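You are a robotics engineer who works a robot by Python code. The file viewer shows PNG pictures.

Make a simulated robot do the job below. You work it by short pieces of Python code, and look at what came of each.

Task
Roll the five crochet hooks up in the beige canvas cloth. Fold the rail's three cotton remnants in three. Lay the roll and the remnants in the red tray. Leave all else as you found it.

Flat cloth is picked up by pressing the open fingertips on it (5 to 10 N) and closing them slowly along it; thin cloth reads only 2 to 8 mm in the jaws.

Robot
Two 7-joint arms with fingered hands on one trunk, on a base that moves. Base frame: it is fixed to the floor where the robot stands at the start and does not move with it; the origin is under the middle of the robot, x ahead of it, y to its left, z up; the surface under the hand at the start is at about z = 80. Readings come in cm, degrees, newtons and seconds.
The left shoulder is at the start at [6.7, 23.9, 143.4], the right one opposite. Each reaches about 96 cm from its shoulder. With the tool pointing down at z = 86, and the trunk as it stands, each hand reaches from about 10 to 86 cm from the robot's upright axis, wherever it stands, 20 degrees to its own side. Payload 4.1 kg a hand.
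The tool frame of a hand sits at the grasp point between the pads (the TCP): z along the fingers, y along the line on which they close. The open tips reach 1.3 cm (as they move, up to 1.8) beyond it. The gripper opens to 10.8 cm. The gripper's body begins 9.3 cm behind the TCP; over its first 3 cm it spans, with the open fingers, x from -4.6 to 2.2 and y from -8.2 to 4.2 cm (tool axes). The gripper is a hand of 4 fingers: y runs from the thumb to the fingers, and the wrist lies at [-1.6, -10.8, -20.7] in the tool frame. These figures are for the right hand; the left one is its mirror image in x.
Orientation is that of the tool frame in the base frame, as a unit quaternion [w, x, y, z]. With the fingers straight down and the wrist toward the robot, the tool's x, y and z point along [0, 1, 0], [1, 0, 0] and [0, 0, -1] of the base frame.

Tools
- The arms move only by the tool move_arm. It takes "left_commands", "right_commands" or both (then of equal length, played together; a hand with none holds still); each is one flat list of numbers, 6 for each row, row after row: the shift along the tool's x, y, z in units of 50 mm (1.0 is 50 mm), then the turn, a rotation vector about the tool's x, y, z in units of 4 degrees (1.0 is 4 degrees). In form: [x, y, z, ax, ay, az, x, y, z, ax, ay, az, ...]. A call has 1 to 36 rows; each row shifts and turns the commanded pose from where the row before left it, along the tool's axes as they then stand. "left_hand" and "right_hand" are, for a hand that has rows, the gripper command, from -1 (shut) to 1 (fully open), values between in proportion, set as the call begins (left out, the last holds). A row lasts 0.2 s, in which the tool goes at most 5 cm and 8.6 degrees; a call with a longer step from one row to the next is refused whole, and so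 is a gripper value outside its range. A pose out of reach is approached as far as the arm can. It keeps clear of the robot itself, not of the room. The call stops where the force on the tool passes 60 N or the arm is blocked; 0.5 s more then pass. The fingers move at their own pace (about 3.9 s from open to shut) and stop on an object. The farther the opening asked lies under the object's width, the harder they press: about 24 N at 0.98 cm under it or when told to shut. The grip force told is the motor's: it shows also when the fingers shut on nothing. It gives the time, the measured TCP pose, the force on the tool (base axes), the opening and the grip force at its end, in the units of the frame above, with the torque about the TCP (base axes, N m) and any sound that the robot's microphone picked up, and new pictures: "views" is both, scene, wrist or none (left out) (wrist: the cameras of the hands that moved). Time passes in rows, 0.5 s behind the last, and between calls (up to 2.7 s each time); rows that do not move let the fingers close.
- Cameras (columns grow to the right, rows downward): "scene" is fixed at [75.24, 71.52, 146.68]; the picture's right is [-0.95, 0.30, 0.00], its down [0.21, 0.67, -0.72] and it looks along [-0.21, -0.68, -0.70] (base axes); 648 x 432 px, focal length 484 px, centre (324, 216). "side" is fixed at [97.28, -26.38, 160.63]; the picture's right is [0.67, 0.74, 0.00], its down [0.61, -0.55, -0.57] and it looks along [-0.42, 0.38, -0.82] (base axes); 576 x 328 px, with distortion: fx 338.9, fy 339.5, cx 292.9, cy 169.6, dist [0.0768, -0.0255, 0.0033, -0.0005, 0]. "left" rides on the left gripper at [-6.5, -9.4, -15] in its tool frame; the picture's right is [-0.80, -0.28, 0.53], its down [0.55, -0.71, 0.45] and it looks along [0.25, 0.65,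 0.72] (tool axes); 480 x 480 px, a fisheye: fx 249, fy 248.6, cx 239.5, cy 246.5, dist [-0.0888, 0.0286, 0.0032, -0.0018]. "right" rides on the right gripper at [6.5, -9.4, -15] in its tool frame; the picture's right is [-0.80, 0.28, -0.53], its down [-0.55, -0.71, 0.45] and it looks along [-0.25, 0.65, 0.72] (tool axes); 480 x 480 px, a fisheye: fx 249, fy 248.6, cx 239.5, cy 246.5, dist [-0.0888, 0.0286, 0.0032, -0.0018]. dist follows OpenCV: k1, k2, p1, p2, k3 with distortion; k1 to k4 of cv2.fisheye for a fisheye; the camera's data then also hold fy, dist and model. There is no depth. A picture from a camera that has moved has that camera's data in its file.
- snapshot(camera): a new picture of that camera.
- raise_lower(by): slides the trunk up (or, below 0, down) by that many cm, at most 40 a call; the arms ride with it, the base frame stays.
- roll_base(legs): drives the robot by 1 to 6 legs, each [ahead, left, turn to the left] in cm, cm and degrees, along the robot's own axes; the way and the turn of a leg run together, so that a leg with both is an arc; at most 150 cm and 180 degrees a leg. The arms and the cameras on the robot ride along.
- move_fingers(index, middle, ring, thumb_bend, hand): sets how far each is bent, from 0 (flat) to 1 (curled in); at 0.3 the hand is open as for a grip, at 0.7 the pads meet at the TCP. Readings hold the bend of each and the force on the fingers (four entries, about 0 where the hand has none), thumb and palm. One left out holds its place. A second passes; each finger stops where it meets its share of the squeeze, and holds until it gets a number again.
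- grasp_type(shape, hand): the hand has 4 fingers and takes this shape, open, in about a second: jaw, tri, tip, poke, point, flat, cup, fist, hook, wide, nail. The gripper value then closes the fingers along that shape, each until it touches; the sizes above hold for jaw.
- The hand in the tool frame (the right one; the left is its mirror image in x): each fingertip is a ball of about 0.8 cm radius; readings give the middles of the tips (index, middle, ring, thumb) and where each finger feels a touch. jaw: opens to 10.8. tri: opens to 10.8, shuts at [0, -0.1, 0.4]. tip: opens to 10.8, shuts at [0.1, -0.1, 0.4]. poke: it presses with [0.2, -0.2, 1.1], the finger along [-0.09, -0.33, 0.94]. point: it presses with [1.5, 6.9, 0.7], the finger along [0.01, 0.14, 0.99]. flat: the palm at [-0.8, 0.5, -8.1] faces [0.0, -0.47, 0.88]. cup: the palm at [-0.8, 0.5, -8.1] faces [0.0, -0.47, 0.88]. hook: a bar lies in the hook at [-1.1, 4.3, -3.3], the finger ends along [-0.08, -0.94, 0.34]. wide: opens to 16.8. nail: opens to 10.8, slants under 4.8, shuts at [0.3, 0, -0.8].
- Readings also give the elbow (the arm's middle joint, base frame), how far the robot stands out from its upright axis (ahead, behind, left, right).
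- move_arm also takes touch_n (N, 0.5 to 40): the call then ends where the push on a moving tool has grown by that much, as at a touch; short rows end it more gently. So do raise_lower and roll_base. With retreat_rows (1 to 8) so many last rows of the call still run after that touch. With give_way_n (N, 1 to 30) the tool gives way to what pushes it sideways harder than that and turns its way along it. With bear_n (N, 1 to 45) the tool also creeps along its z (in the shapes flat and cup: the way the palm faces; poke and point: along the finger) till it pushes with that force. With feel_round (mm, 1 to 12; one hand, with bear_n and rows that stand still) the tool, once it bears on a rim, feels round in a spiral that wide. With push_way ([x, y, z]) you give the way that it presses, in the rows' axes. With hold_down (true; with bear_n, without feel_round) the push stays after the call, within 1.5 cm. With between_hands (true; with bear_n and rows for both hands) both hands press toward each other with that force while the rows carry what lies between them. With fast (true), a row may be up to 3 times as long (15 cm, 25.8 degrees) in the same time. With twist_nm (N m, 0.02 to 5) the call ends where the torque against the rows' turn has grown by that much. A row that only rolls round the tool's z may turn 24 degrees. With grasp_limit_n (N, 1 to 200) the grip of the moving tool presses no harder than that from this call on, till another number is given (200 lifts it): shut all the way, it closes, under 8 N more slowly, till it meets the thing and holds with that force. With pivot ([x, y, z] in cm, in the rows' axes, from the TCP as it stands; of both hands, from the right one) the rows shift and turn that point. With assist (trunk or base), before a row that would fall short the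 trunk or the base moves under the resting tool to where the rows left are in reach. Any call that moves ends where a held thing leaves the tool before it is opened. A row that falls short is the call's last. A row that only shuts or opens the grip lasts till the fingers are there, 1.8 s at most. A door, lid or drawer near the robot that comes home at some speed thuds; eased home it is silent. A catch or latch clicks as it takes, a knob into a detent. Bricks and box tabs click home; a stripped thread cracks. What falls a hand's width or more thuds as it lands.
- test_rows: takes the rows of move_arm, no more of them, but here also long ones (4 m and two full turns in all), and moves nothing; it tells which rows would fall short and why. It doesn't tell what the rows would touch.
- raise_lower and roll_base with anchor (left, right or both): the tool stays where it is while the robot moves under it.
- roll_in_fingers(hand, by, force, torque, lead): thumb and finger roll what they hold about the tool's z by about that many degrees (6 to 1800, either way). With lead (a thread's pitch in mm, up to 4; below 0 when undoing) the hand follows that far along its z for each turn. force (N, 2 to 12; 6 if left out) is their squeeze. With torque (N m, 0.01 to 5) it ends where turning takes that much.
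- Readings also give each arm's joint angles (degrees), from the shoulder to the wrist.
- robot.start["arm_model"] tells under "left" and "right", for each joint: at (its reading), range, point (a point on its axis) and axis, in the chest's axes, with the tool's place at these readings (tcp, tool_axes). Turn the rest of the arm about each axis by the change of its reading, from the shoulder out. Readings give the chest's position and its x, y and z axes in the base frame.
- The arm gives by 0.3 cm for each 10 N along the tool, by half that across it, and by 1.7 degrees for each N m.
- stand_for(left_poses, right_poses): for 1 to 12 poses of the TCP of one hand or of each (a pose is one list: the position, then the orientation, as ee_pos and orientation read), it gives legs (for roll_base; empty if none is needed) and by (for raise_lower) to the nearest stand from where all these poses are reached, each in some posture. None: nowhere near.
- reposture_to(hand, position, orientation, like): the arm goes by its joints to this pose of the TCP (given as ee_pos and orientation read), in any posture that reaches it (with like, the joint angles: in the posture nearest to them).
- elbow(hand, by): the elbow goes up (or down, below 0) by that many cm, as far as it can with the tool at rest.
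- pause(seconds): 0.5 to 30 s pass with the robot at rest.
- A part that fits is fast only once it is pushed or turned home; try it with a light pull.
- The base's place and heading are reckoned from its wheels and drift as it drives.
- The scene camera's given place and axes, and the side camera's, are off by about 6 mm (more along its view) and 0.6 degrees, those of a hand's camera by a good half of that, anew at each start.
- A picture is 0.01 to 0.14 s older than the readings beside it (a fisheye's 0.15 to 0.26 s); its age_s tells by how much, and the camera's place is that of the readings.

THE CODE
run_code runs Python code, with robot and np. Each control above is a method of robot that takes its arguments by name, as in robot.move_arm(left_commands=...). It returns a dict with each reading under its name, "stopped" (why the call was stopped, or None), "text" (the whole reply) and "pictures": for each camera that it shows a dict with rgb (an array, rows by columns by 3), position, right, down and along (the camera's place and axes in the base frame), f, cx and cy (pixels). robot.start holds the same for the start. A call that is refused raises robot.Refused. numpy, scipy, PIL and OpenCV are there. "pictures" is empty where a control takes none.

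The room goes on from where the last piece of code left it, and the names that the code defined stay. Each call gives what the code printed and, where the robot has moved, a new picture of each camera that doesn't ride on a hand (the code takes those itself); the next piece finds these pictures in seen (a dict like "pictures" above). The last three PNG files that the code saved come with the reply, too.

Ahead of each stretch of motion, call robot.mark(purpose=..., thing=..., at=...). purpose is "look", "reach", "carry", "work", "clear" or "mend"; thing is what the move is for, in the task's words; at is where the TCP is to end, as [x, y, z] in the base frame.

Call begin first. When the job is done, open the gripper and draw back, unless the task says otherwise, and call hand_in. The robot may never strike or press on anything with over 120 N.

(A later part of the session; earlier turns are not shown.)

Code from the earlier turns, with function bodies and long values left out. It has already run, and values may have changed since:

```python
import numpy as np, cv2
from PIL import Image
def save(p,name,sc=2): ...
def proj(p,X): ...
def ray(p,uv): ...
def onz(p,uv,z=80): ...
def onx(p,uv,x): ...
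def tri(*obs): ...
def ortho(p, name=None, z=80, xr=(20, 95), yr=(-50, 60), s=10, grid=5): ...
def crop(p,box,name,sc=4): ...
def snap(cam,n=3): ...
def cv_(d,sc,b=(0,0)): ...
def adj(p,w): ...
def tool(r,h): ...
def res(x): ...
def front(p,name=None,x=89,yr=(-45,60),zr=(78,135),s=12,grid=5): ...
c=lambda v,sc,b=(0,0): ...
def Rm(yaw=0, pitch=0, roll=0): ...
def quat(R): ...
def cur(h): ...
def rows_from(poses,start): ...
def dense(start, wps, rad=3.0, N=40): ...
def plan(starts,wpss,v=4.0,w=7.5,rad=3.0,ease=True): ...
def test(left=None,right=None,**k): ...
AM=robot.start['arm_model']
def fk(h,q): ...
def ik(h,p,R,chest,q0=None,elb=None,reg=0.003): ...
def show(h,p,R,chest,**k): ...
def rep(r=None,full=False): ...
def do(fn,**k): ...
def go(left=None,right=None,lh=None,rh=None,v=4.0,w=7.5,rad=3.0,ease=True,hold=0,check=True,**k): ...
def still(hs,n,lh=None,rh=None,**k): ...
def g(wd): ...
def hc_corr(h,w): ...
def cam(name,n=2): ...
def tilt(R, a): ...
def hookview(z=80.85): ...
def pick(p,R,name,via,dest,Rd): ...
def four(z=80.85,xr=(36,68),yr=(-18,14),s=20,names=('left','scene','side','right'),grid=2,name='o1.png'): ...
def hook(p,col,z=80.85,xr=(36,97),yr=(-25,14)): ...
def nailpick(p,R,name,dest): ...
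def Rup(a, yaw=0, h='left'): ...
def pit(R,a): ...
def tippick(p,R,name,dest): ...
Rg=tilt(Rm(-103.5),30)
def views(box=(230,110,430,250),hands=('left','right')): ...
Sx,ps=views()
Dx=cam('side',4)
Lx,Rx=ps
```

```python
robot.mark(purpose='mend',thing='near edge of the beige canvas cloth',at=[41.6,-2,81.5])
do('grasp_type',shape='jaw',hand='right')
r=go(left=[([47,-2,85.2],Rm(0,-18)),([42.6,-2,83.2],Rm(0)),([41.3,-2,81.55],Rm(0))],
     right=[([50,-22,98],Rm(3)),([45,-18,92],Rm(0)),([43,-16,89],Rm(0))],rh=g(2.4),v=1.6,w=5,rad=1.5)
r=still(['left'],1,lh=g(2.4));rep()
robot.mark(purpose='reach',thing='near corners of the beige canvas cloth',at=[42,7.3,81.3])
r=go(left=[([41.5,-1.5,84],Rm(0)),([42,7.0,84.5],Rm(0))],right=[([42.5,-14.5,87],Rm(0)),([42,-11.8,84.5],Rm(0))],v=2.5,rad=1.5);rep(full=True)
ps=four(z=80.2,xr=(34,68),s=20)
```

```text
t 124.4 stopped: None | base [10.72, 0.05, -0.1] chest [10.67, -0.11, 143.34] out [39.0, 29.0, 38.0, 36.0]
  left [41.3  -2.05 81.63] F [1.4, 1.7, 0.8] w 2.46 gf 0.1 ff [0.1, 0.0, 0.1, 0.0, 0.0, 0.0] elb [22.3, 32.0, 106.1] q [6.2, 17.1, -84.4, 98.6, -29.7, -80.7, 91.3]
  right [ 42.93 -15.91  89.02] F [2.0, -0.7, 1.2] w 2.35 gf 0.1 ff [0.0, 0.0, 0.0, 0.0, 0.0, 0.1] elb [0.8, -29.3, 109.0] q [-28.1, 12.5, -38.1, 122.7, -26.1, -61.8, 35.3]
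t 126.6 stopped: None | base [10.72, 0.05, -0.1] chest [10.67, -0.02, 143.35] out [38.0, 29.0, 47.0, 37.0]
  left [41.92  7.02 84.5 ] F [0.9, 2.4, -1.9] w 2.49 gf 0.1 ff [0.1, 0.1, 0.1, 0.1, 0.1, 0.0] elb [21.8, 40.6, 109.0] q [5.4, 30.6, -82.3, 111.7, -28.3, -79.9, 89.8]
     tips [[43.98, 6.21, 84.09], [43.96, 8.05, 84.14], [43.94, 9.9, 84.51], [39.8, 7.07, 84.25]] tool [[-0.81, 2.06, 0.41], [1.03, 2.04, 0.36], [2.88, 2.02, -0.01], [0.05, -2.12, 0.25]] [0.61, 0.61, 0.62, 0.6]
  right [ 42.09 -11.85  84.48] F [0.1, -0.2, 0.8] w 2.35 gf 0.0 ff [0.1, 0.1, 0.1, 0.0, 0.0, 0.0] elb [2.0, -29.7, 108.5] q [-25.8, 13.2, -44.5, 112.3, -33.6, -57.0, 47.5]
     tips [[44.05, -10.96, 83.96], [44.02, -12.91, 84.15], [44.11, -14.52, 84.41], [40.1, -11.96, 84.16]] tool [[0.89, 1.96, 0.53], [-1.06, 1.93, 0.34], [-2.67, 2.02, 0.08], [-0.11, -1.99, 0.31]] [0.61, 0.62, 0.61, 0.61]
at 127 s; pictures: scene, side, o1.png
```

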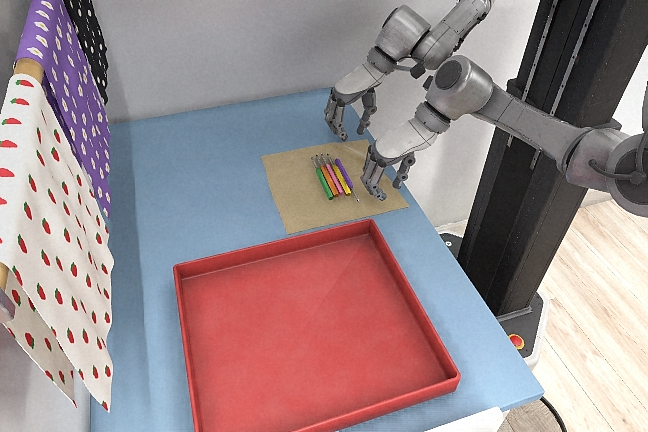

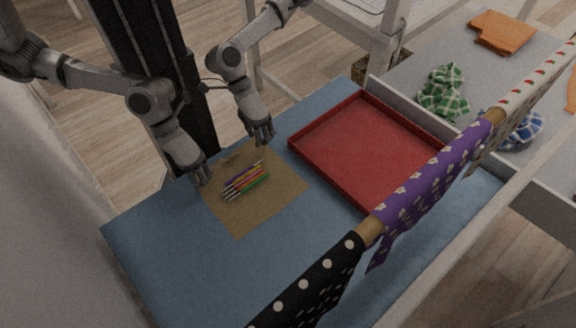

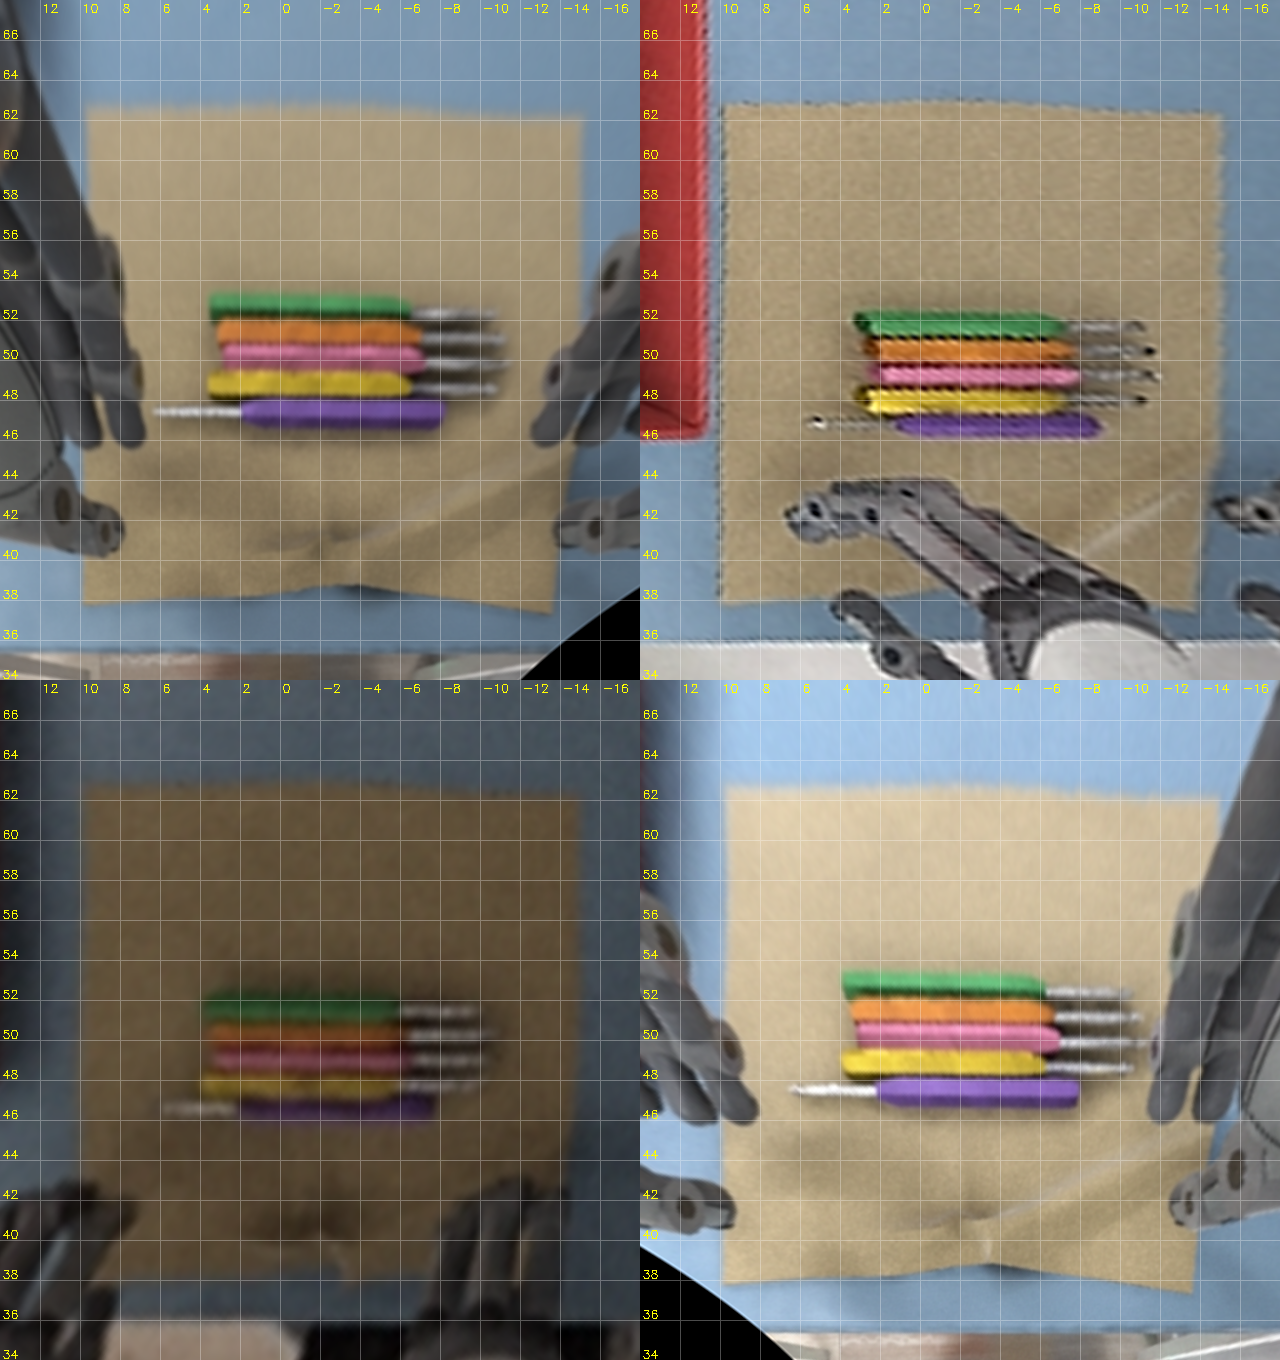

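```python
r=go(left=[([40.8,7.2,81.5],Rm(0))],right=[([40.5,-11.2,81.5],Rm(0))],v=1.2)
r=still(['left','right'],5,bear_n=6);rep()
r=still(['left','right'],1,lh=-1,rh=-1,grasp_limit_n=15,bear_n=6);rep()
robot.mark(purpose='work',thing='beige canvas cloth (first turn over the hooks)',at=[50,7.3,82.5])
r=go(left=[([41.2,7.3,83.3],Rm(0)),([43.5,7.4,85],Rm(0,-5))],right=[([40.9,-11.4,83.3],Rm(0)),([43.3,-11.6,85],Rm(0,-5))],v=1.0,rad=1);rep()
Sx,ps=views()
```

```text
t 129.4 stopped: None | base [10.72, 0.05, -0.1] chest [10.59, -0.02, 143.35] out [36.0, 29.0, 47.0, 36.0]
  left [40.85  7.15 81.37] F [1.0, 1.1, 5.1] w 2.46 gf 0.1 ff [0.1, 0.0, 0.0, 0.0, 0.0, 0.0] elb [20.6, 40.2, 108.7] q [3.7, 29.9, -82.6, 106.1, -30.7, -75.4, 92.5]
  right [ 40.5  -11.19  81.35] F [3.1, -0.7, 5.1] w 2.49 gf 0.0 ff [0.0, 0.1, 0.0, 0.0, 0.0, 0.0] elb [0.9, -28.7, 108.8] q [-27.6, 11.9, -44.1, 106.3, -37.6, -50.9, 51.1]
t 131.5 stopped: None | base [10.72, 0.05, -0.1] chest [10.58, -0.02, 143.34] out [35.0, 29.0, 47.0, 36.0]
  left [40.83  7.18 81.47] F [1.4, 0.6, 4.7] w 0.0 gf 15.0 ff [0.0, 0.0, 0.1, 0.1, 0.1, 0.1] elb [20.6, 40.2, 108.7] q [3.6, 30.0, -82.6, 106.3, -30.7, -75.6, 92.3]
  right [ 40.46 -11.17  81.4 ] F [1.0, -1.5, 3.6] w 0.0 gf 15.5 ff [0.0, 0.0, 0.1, 0.0, 0.0, 0.0] elb [0.9, -28.7, 108.8] q [-27.6, 11.9, -44.2, 106.4, -37.5, -51.2, 50.9]
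t 133.2 stopped: None | base [10.72, 0.05, -0.1] chest [10.73, -0.03, 143.32] out [38.0, 29.0, 48.0, 36.0]
  left [43.56  7.41 84.86] F [0.2, 1.6, -1.1] w 0.0 gf 15.1 ff [0.0, 0.0, 0.0, 0.0, 0.0, 0.0] elb [23.3, 40.6, 109.3] q [7.3, 30.8, -79.0, 113.6, -19.6, -80.6, 85.6]
  right [ 43.36 -11.58  84.73] F [-0.1, -0.9, -1.5] w 0.0 gf 14.7 ff [0.0, 0.0, 0.0, 0.0, 0.1, 0.0] elb [4.7, -29.0, 107.3] q [-21.9, 11.6, -43.4, 113.5, -26.2, -65.0, 42.5]
at 133 s; pictures: scene, side, c1.png, l.png
```

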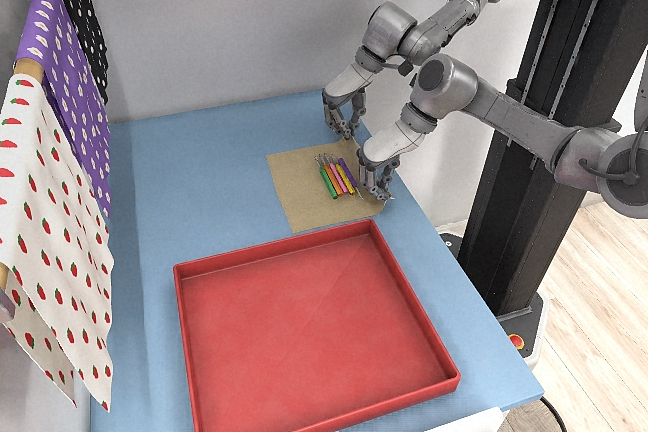

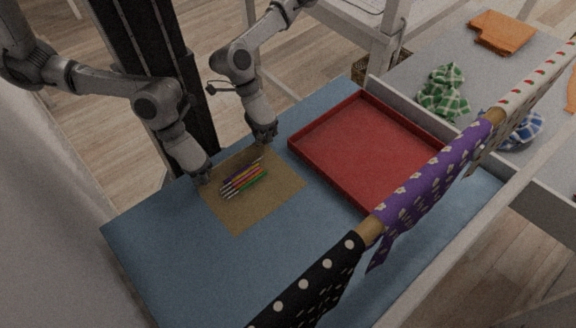

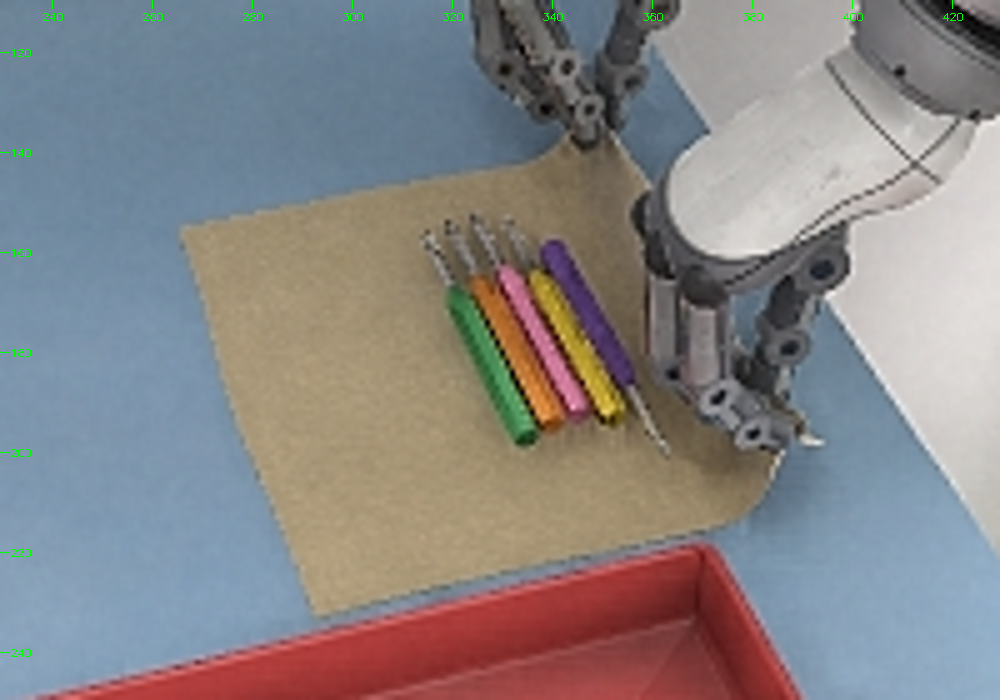

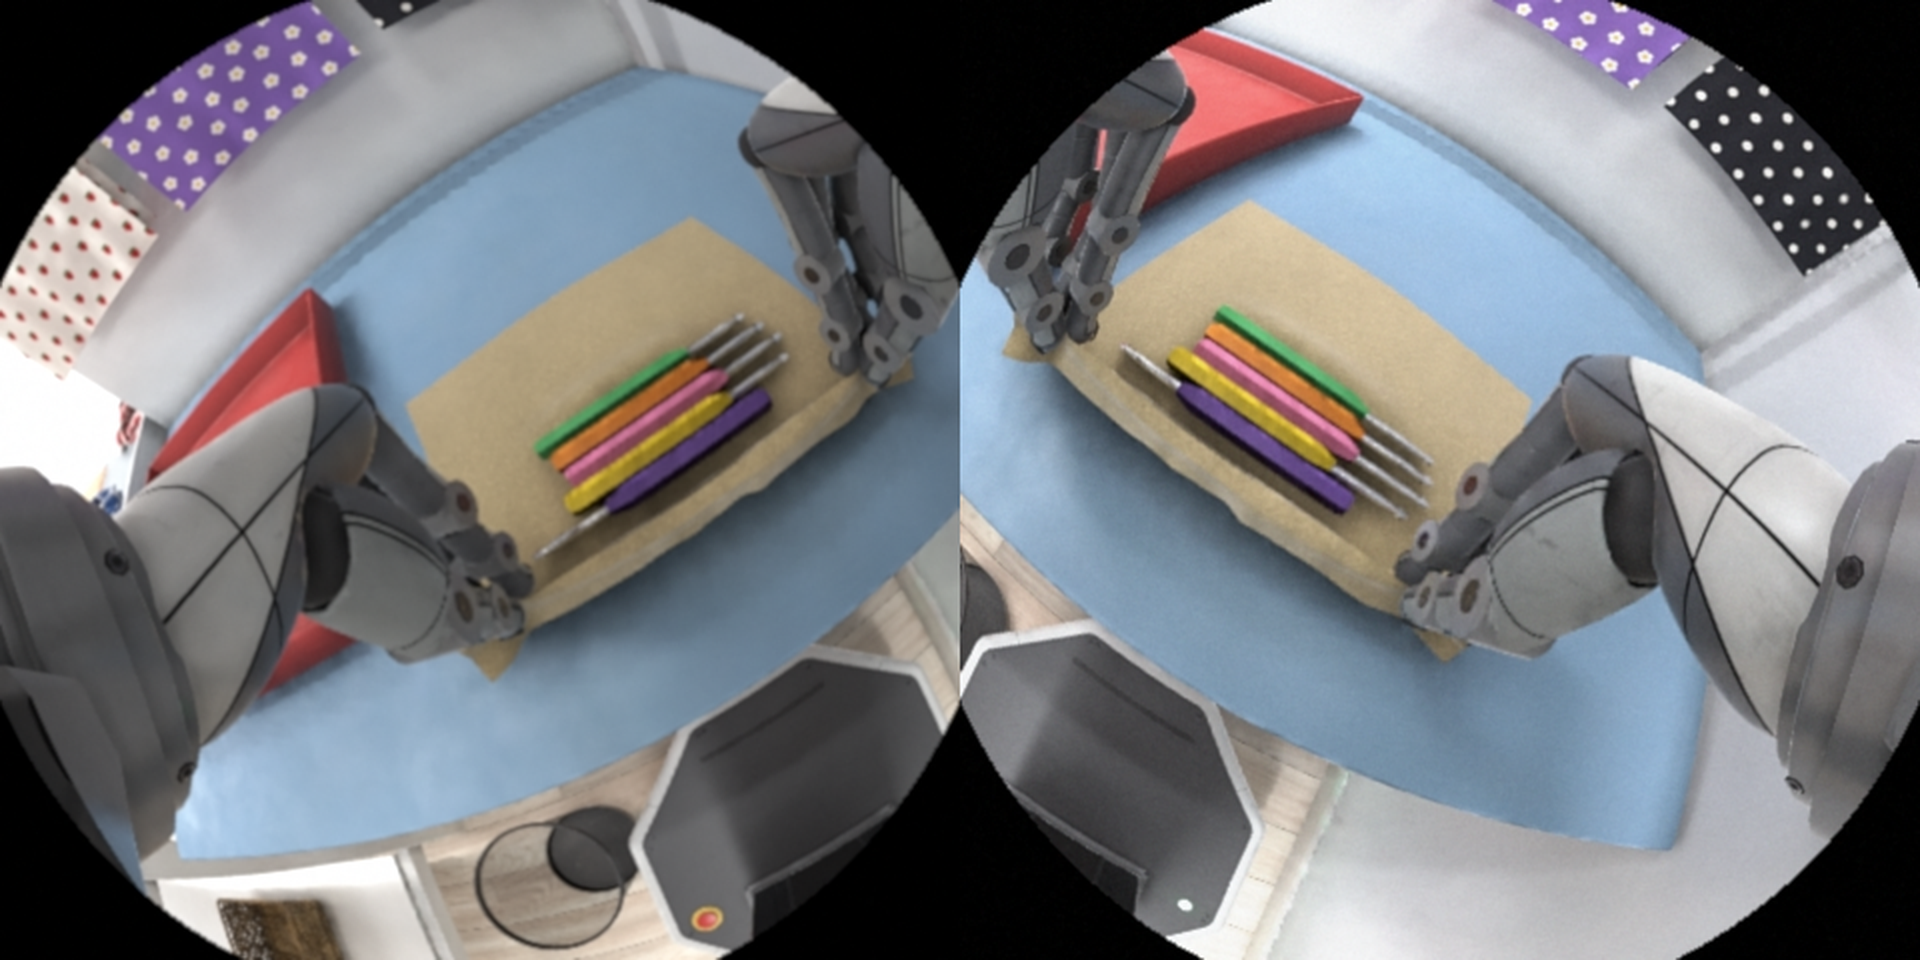

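```python
def both(pts,yl=7.4,yr=-11.6,**k):
    return go(left=[([x,yl,z],Rm(0,p)) for x,z,p in pts],right=[([x,yr,z],Rm(0,p)) for x,z,p in pts],**k)
r=both([(46.5,85.6,-15),(49.3,84.6,-28),(50.4,82.9,-32)],v=1.0,w=5,rad=1);rep()
Sx,ps=views()
Dx=cam('side',4);Dx['rgb']=np.clip(Dx['rgb']*1.6,0,255).astype(np.uint8);crop(Dx,(170,120,330,260),'c2.png',6)
```

```text
t 135.8 stopped: None | base [10.72, 0.05, -0.1] chest [10.9, -0.04, 143.35] out [49.0, 29.0, 45.0, 38.0]
  left [50.31  7.35 82.87] F [0.4, 2.0, -1.1] w 0.0 gf 15.1 ff [0.0, 0.0, 0.0, 0.0, 0.0, 0.1] elb [33.3, 37.3, 110.8] q [21.0, 26.4, -66.7, 102.9, 24.2, -84.0, 71.3]
  right [ 50.41 -11.68  82.93] F [0.2, 0.1, 2.0] w 0.0 gf 15.4 ff [0.0, 0.0, 0.1, 0.0, 0.1, 0.0] elb [22.8, -30.7, 105.9] q [4.2, 13.3, -40.6, 101.2, 9.3, -91.6, 43.3]
at 136 s; pictures: scene, side, c1.png, l.png, c2.png
```

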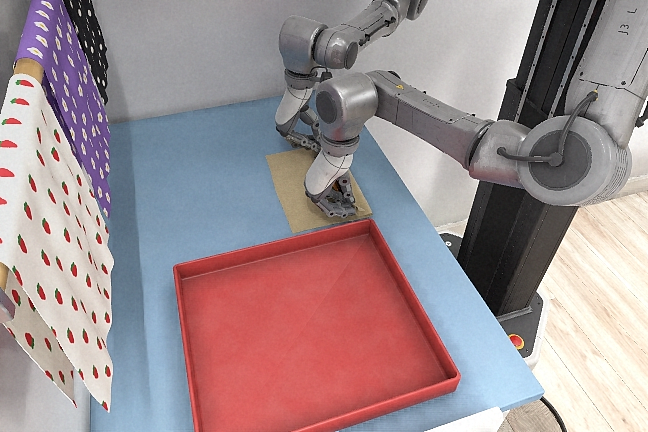

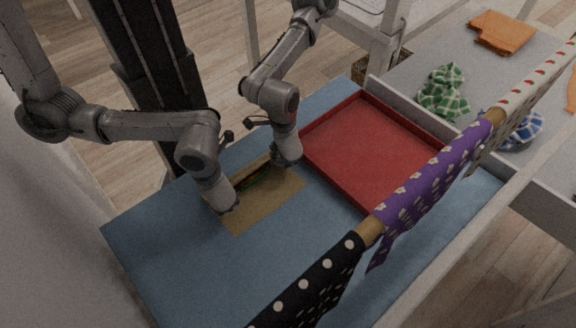

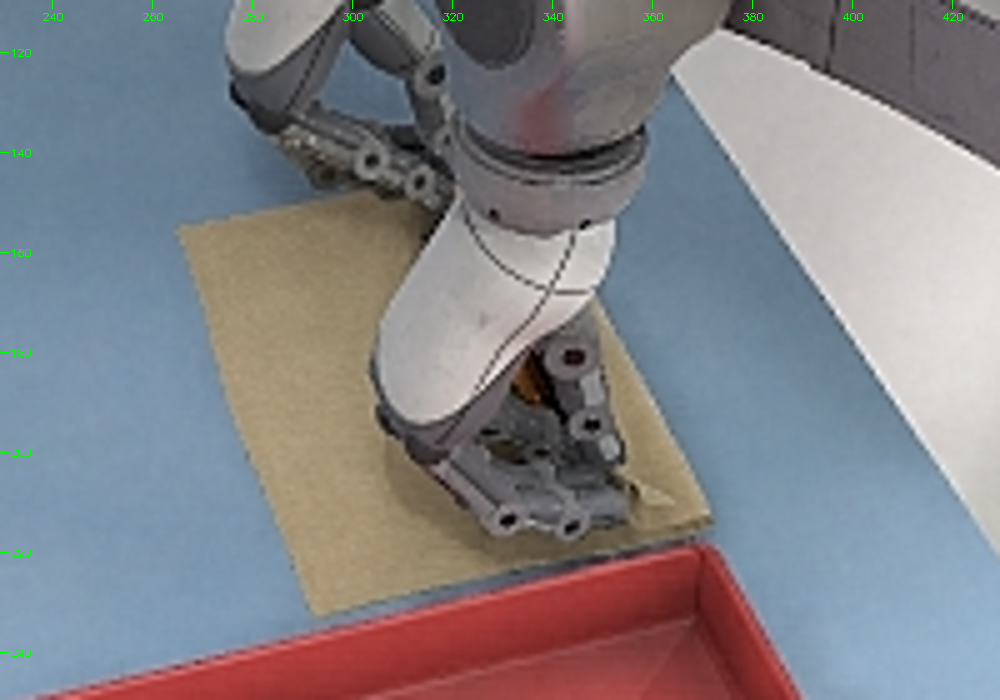

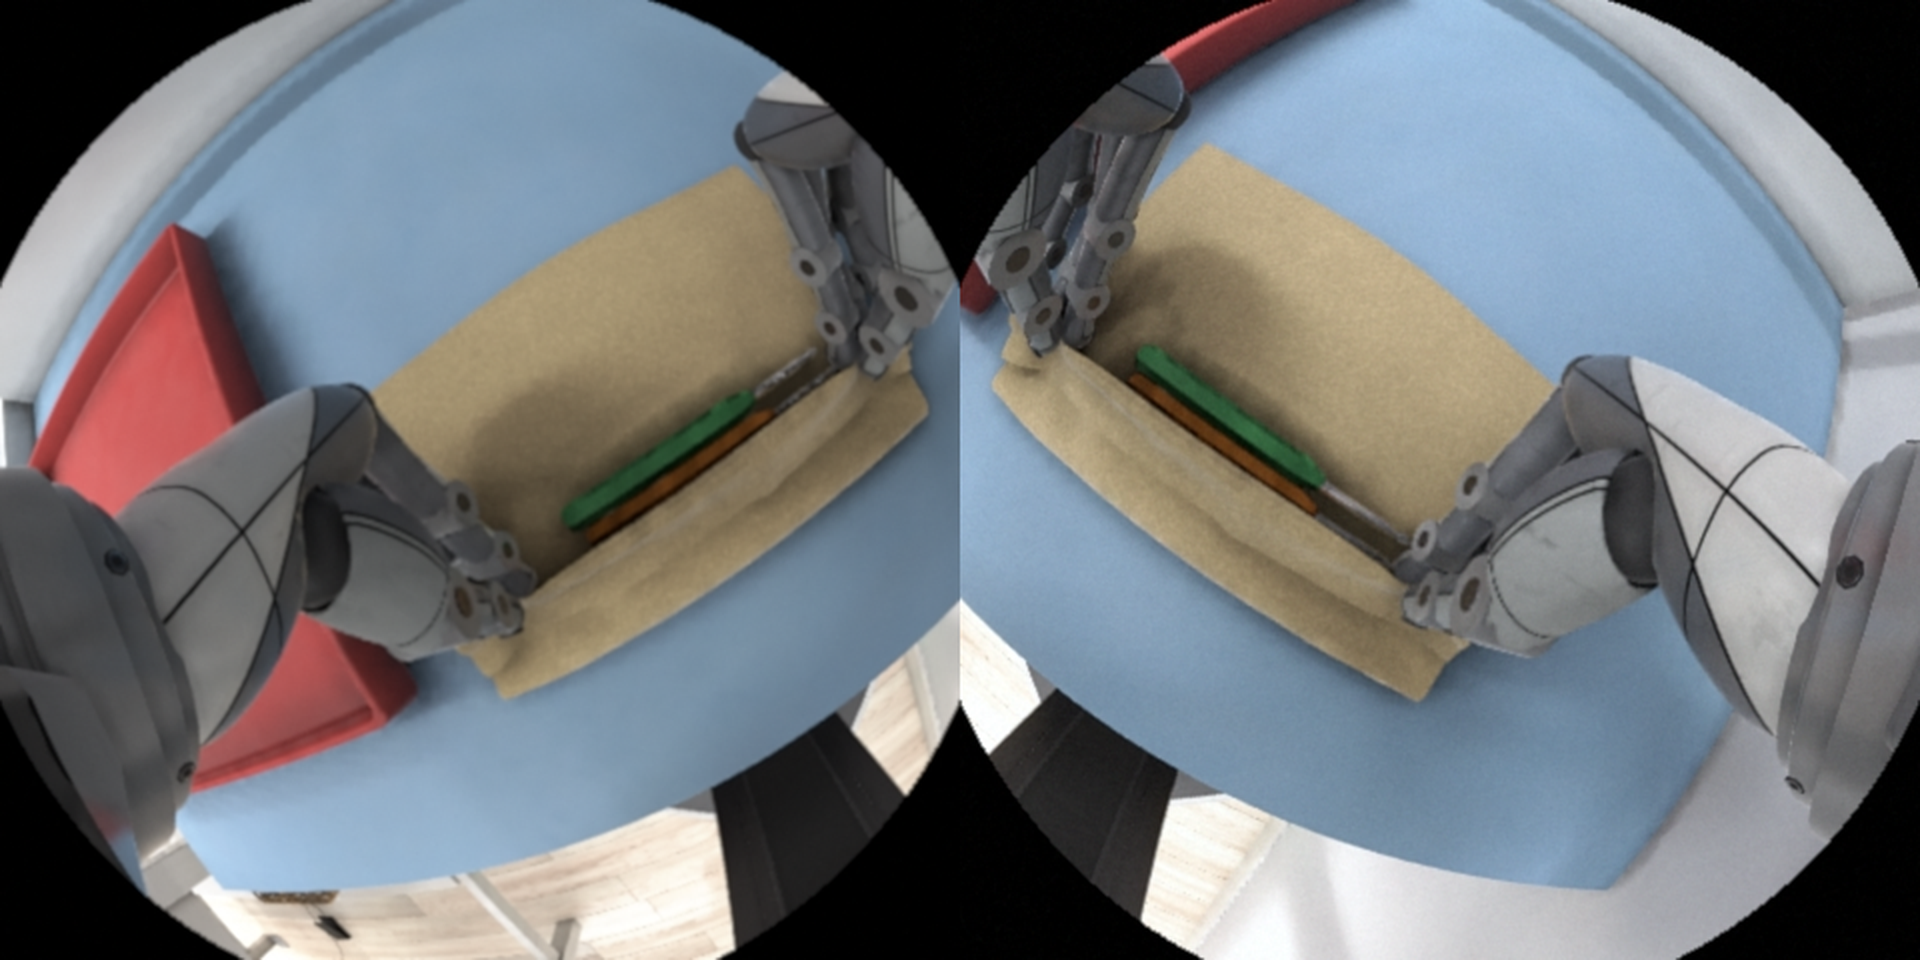

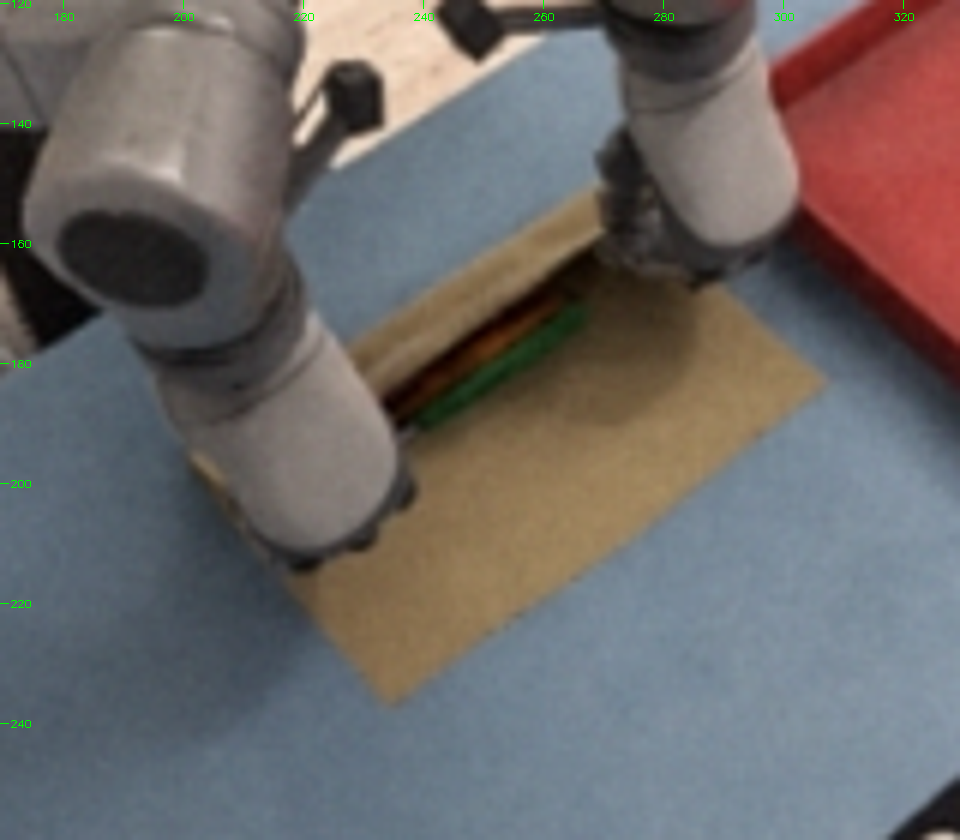

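```python
Lx,Rx=ps
print(hook(Lx,'green',xr=(40,62)),hook(Rx,'green',xr=(40,62)))
print('fold left end',tri((Lx,c((508,698),2)),(Rx,c((34,384),2))))
print('fold right end',tri((Lx,c((927,412),2)),(Rx,c((461,701),2))))
ims=[ortho(p,None,z=z,xr=(40,66),yr=(-18,14),s=25,grid=2) for z in(80.2,82.5) for p in ps]
Image.fromarray(np.vstack([np.hstack(ims[:2]),np.hstack(ims[2:])])).save('o1.png')
```

```text
(array([51.43,  3.6 ]), array([51.29, -6.1 ]), 89.2) (array([51.56,  3.7 ]), array([51.44, -6.  ]), 89.3)
fold left end (array([46.28,  9.54, 81.71]), [0.18, 0.18])
fold right end (array([ 45.45, -14.69,  80.51]), [0.03, 0.03])
at 136 s; pictures: o1.png
```

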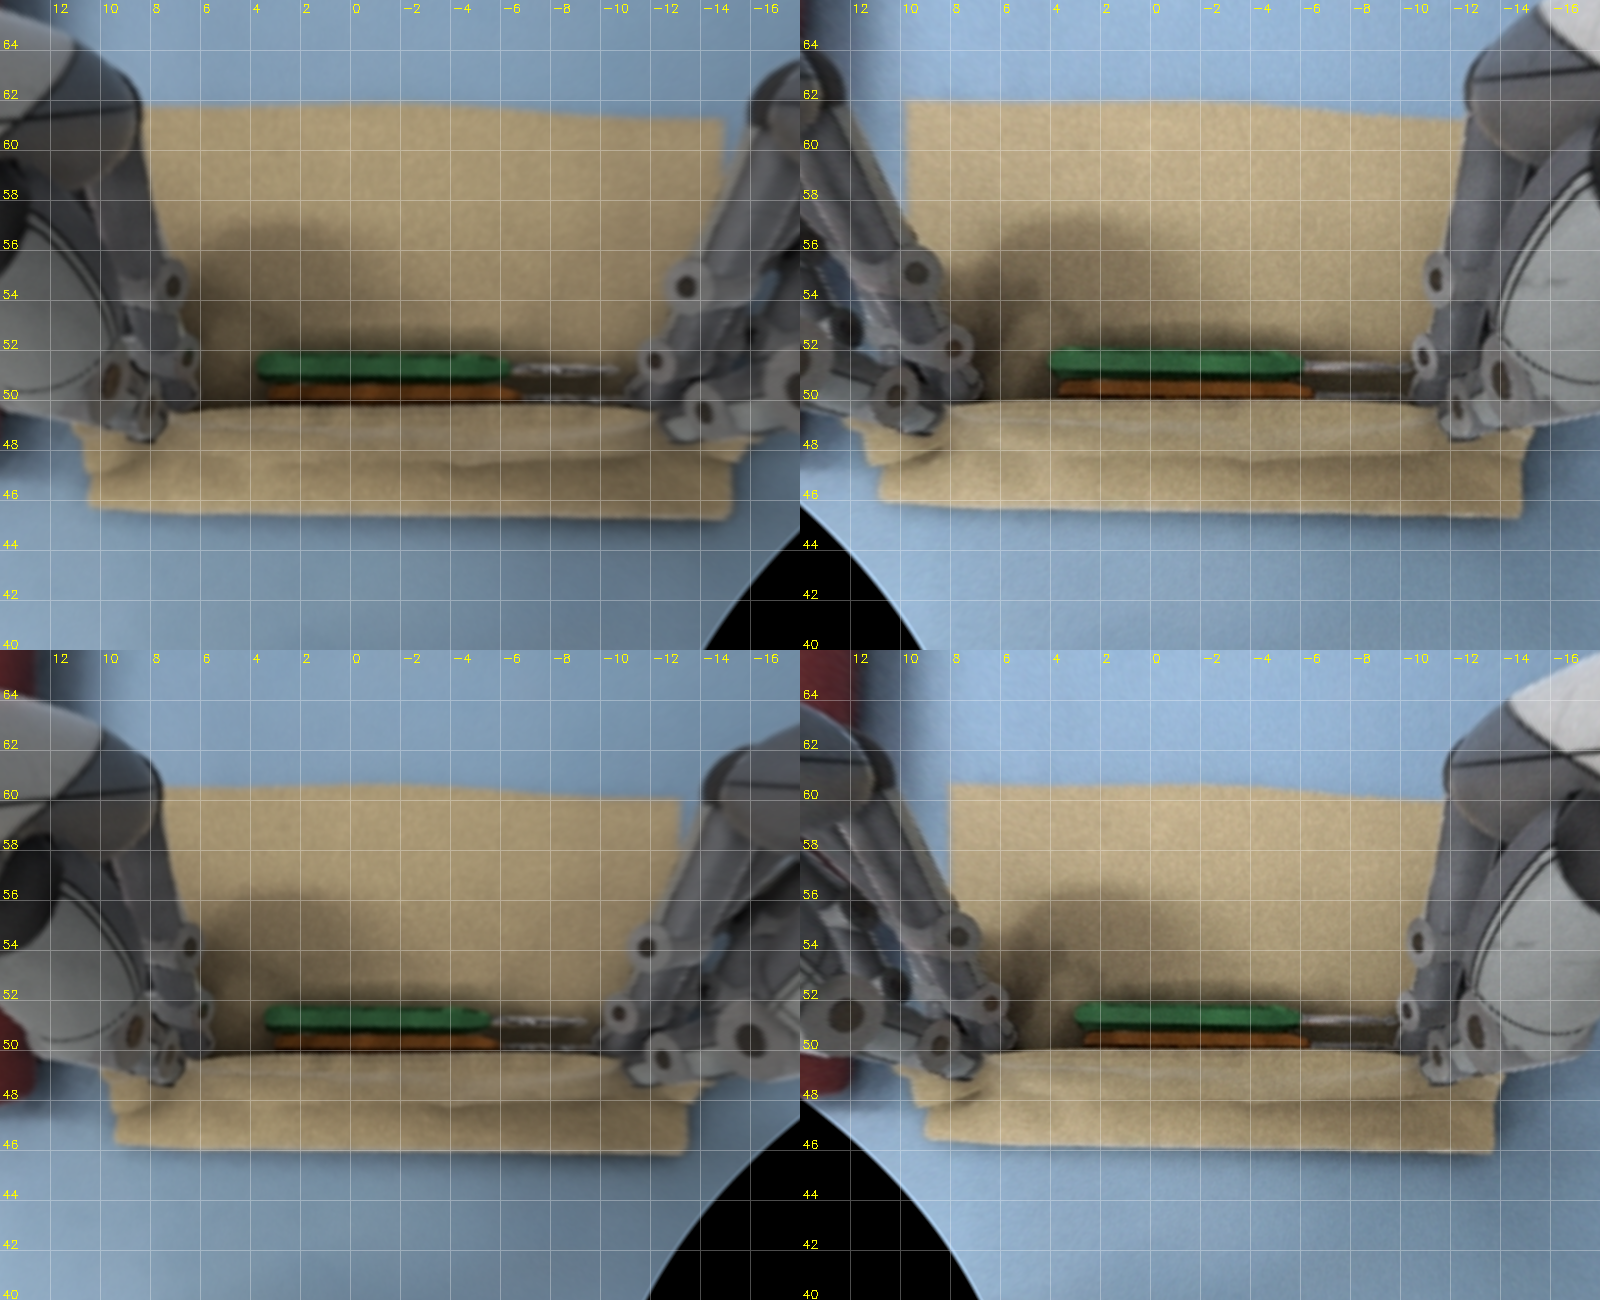

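```python
r=go(left=[([50.6,7.4,83.3],Rm(0,-22))],lh=g(3.0),v=0.3,w=2.5,ease=False,hold=1)
r=go(left=[([52.5,7.0,85],Rm(0,-15)),([51,3,88],Rm(0,-5))],v=1.5,rad=1);rep()
Sx,ps=views()
```

```text
t 139.2 stopped: None | base [10.72, 0.05, -0.1] chest [10.87, -0.07, 143.37] out [49.0, 29.0, 43.0, 38.0]
  left [51.07  3.01 87.99] F [1.5, 2.4, -1.6] w 2.93 gf 0.1 ff [0.1, 0.0, 0.1, 0.0, 0.1, 0.0] elb [29.8, 36.0, 108.9] q [16.3, 23.8, -74.9, 110.3, -10.5, -85.6, 82.0]
  right [ 50.43 -11.7   82.92] F [0.2, -0.2, 1.8] w 0.0 gf 15.0 ff [0.0, 0.1, 0.1, 0.0, 0.0, 0.1] elb [22.8, -30.7, 105.9] q [4.2, 13.3, -40.6, 101.1, 9.3, -91.5, 43.3]
at 139 s; pictures: scene, side, c1.png, l.png
```

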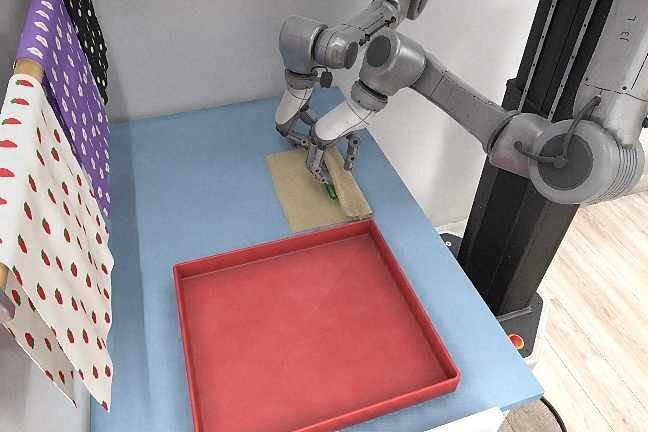

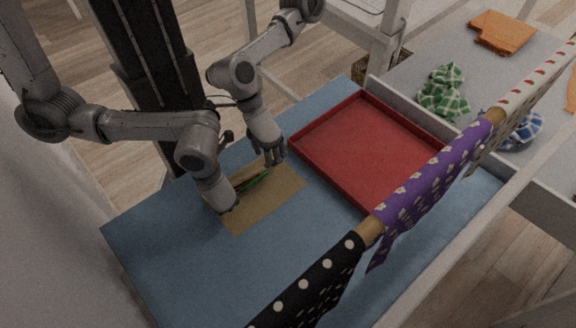

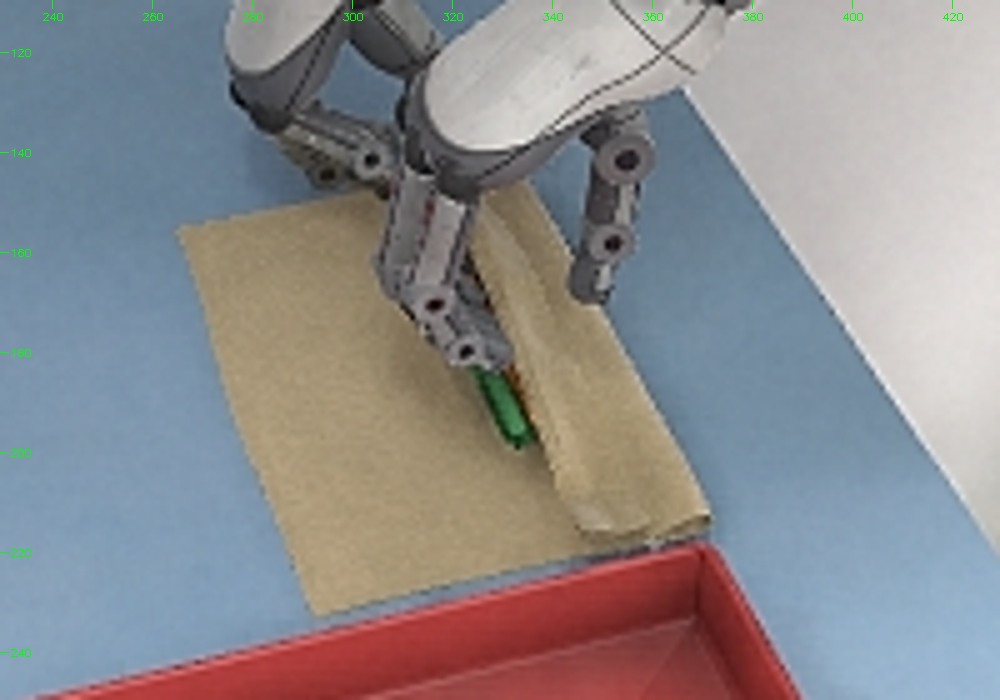

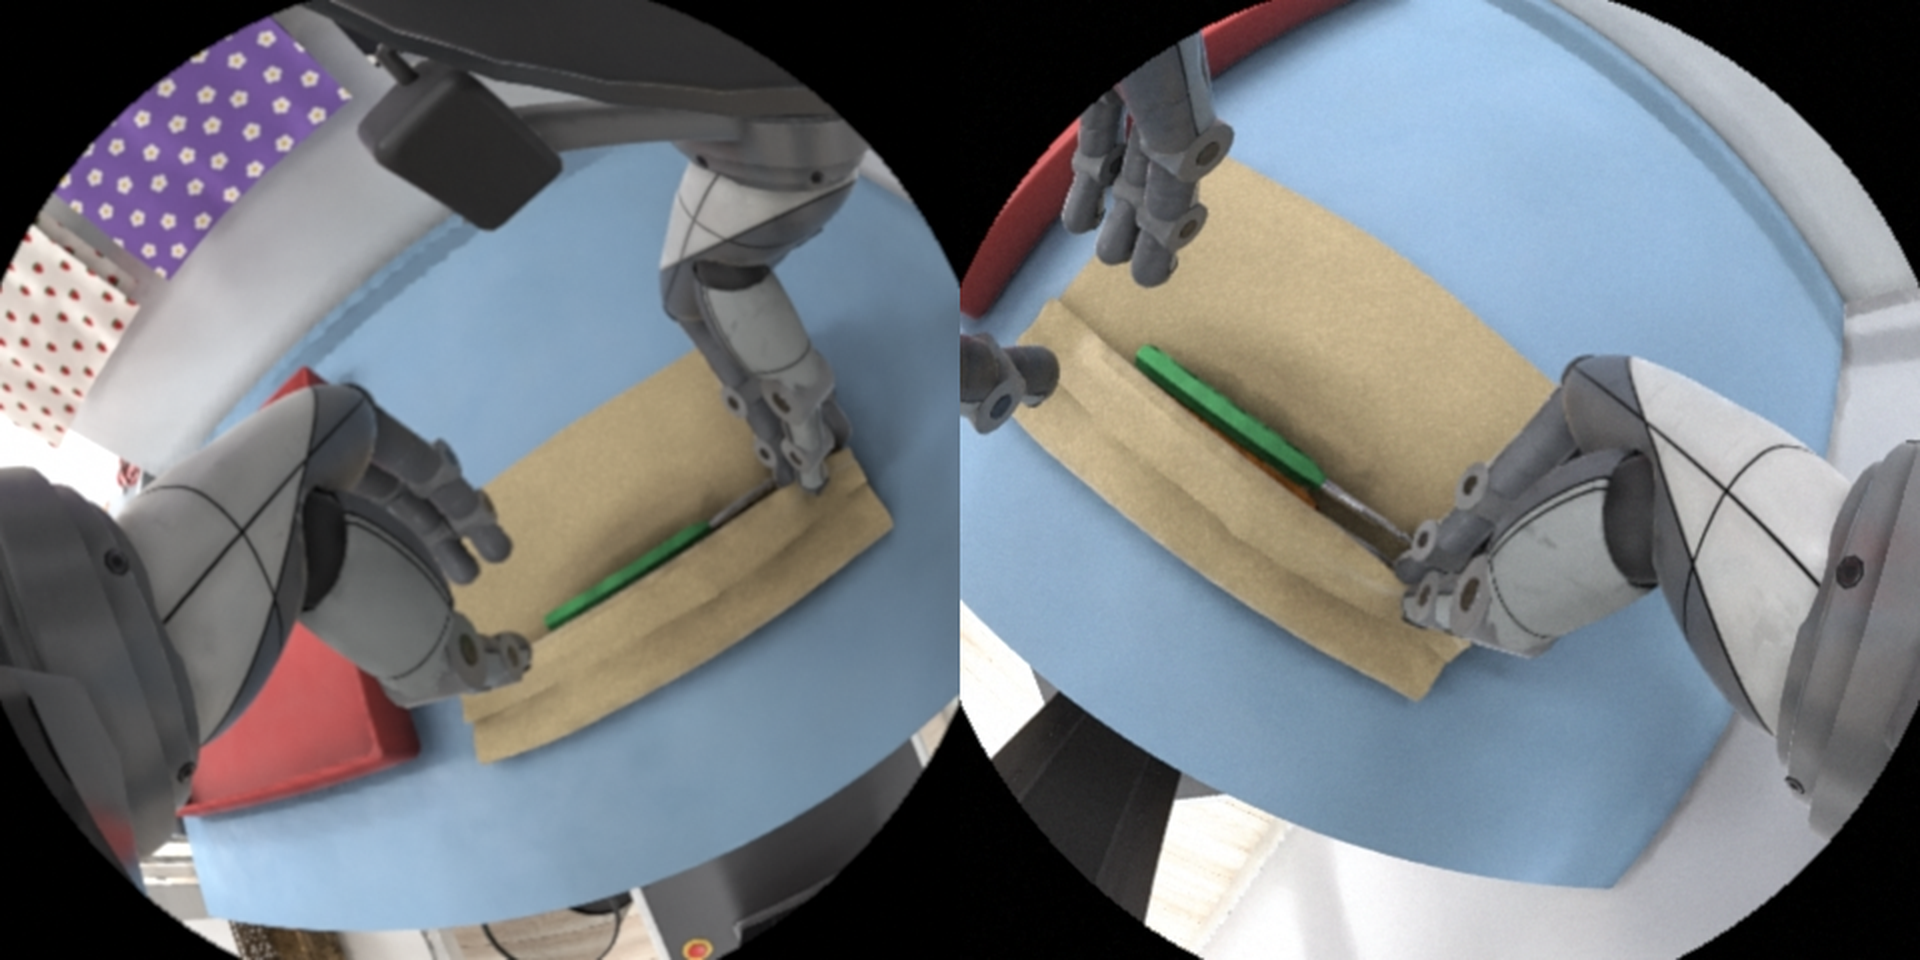

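```python
robot.mark(purpose='work',thing='hem of the beige canvas cloth',at=[47.6,-1.5,83])
r=go(right=[([50.7,-11.7,83.3],Rm(0,-22))],rh=g(3.0),v=0.3,w=2.5,ease=False,hold=1)
r=go(right=[([52,-12,85.5],Rm(0,-15)),([50,-18,90],Rm(5,-5))],left=[([50,1.5,87.5],Rm(0,-3)),([47.6,-1.7,85.5],Rm(0))],lh=g(0.7),v=1.8,rad=1);rep(full=True)
Sx,ps=views()
ims=[ortho(p,None,z=81.8,xr=(40,66),yr=(-18,14),s=25,grid=2) for p in ps]
Image.fromarray(np.hstack(ims)).save('o1.png')
```

```text
NOT RUN: left hand would fall short: row 2 (row 2: the arm would meet the other arm; short by 0.8 cm and 1.0 degrees; another posture of the arm reaches the last pose; with assist the robot looks for a place from which the rows are in reach)
left fingertips at the last pose, as now bent (base frame): [[49.9, -2.5, 85.1], [49.9, -0.8, 85.0], [49.9, 1.1, 85.5], [45.2, -1.6, 85.2]]
right fingertips at the last pose, as now bent (base frame): [[52.1, -16.9, 89.2], [52.2, -18.8, 89.3], [52.4, -20.5, 89.7], [47.5, -18.3, 89.8]]
Traceback (most recent call last):
  File "code43", line 4, in <module>
    r=go(right=[([52,-12,85.5],Rm(0,-15)),([50,-18,90],Rm(5,-5))],left=[([50,1.5,87.5],Rm(0,-3)),([47.6,-1.7,85.5],Rm(0))],lh=g(0.7),v=1.8,rad=1);rep(full=True)
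  File "code11", line 27, in go
    if 'every row is in reach' not in t['text']: print('NOT RUN:',t['text']);raise RuntimeError('reach')
                                                                             ^^^^^^^^^^^^^^^^^^^^^^^^^^^
RuntimeError: reach
at 140 s; pictures: scene, side
```

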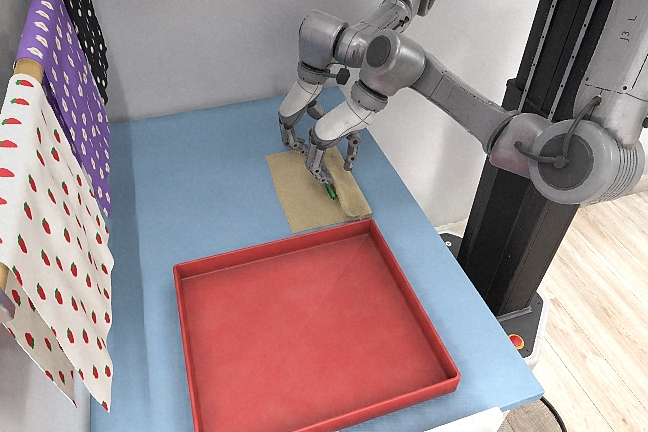

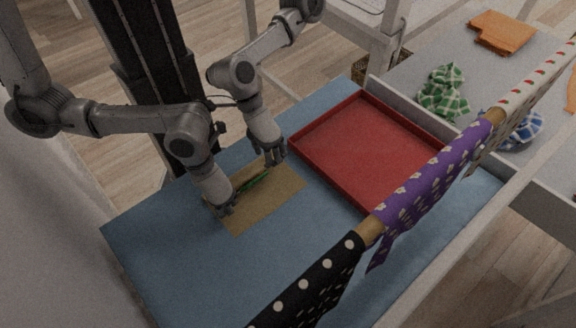

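```python
def jac(h,q):
    p,R,_=fk(h,q);J=np.zeros((6,7))
    for i in range(7):
        d=q.copy();d[i]+=1e-3;p2,R2,_=fk(h,d);J[:3,i]=(p2-p)/1e-3;J[3:,i]=(R2*R.inv()).as_rotvec(degrees=True)/1e-3
    return J
def simarm(h,q,poses,chest,wts=None,pull=0.0,qn=None):
    q=np.array(q,float);Wi=np.diag(1/np.array(wts if wts is not None else np.ones(7)));out=[]
    for p,R in poses:
        for it in range(3):
            a,B,_=fk(h,q);e=np.r_[p-chest-a,(R*B.inv()).as_rotvec(degrees=True)];J=jac(h,q)
            Jp=Wi@J.T@np.linalg.inv(J@Wi@J.T+1e-4*np.eye(6));q=q+Jp@e
            if it==0 and pull: q=q+(np.eye(7)-Jp@J)@((np.array(qn if qn is not None else AM[h]['at'])-q)*pull)
        out.append((q.copy(),fk(h,q)[2]+chest))
    return out
def chk(h,q0,wps,qobs,chest,**k):
    chest=np.array(chest,float);a,B,_=fk(h,np.array(q0,float))
    ps=plan([(a+chest,B)],[wps],v=2,w=4)[0];o=simarm(h,q0,ps,chest,**k);print(o[-1][0].round(0),'obs',qobs,'elb',o[-1][1][3].round(1))
for pull in(0,0.03):
    print('pull',pull)
    chk('right',[-7.8,12,-15.1,137.8,1.7,-90.6,13.3],[([50,-22,98],Rm(3)),([45,-18,92],Rm(0)),([43,-16,89],Rm(0))],[-28.1,12.5,-38.1,122.7,-26.1,-61.8,35.3],[10.8,0,143.3],pull=pull)
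    chk('right',[-21.9,11.6,-43.4,113.5,-26.2,-65.0,42.5],[([46.5,-11.6,85.6],Rm(0,-15)),([50.4,-11.6,82.9],Rm(0,-32))],[4.2,13.3,-40.6,101.2,9.3,-91.6,43.3],[10.8,0,143.3],pull=pull)
    chk('left',[-14.0,13.1,-31.5,102.9,-15.9,-51.9,34.6],[([42.5,18.0,86],Rm(-2.5)),([44,5,86.5],Rm(-1)),([47,-0.7,84.5],Rm(0))],[6.6,6.7,-56.0,91.1,-23.4,-70.1,63.4],[0.2,0,143.3],pull=pull)
    chk('left',[6.0,1.4,-71.7,99.7,-39.8,-102.3,56.3],[([48.8,-2.4,87],pit(tilt(Rm(2),22),-3)),([72,3,88],tilt(Rm(-80),28)),([88.26,7.4,83.3],Rg)],[59.9,26.0,-70.3,52.2,111.3,-37.0,-101.1],[10.8,0,133.3],pull=pull)
```

```text
pull 0
[-33.   1. -30. 123. -24. -58.  20.] obs [-28.1, 12.5, -38.1, 122.7, -26.1, -61.8, 35.3] elb [ -1.1 -21.7 109.5]
[  1.   5. -32.  99.   2. -93.  33.] obs [4.2, 13.3, -40.6, 101.2, 9.3, -91.6, 43.3] elb [ 20.8 -25.7 105.1]
[ -4.  -7. -40.  88. -33. -62.  45.] obs [6.6, 6.7, -56.0, 91.1, -23.4, -70.1, 63.4] elb [  6.9  17.2 105.5]
[  61.   24.  -71.   47.  115.  -38. -105.] obs [59.9, 26.0, -70.3, 52.2, 111.3, -37.0, -101.1] elb [ 53.4  30.3 117.9]
pull 0.03
[-33.   1. -30. 123. -24. -58.  20.] obs [-28.1, 12.5, -38.1, 122.7, -26.1, -61.8, 35.3] elb [ -1.1 -21.8 109.5]
[  0.   3. -31.  98.   1. -93.  31.] obs [4.2, 13.3, -40.6, 101.2, 9.3, -91.6, 43.3] elb [ 20.4 -24.6 105.1]
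[ -4.  -8. -39.  88. -33. -61.  44.] obs [6.6, 6.7, -56.0, 91.1, -23.4, -70.1, 63.4] elb [  6.7  16.7 105.6]
[  55.   21.  -55.   49.   97.  -45. -101.] obs [59.9, 26.0, -70.3, 52.2, 111.3, -37.0, -101.1] elb [ 51.7  30.  114.7]
at 140 s; pictures: none, as the robot has not moved
```

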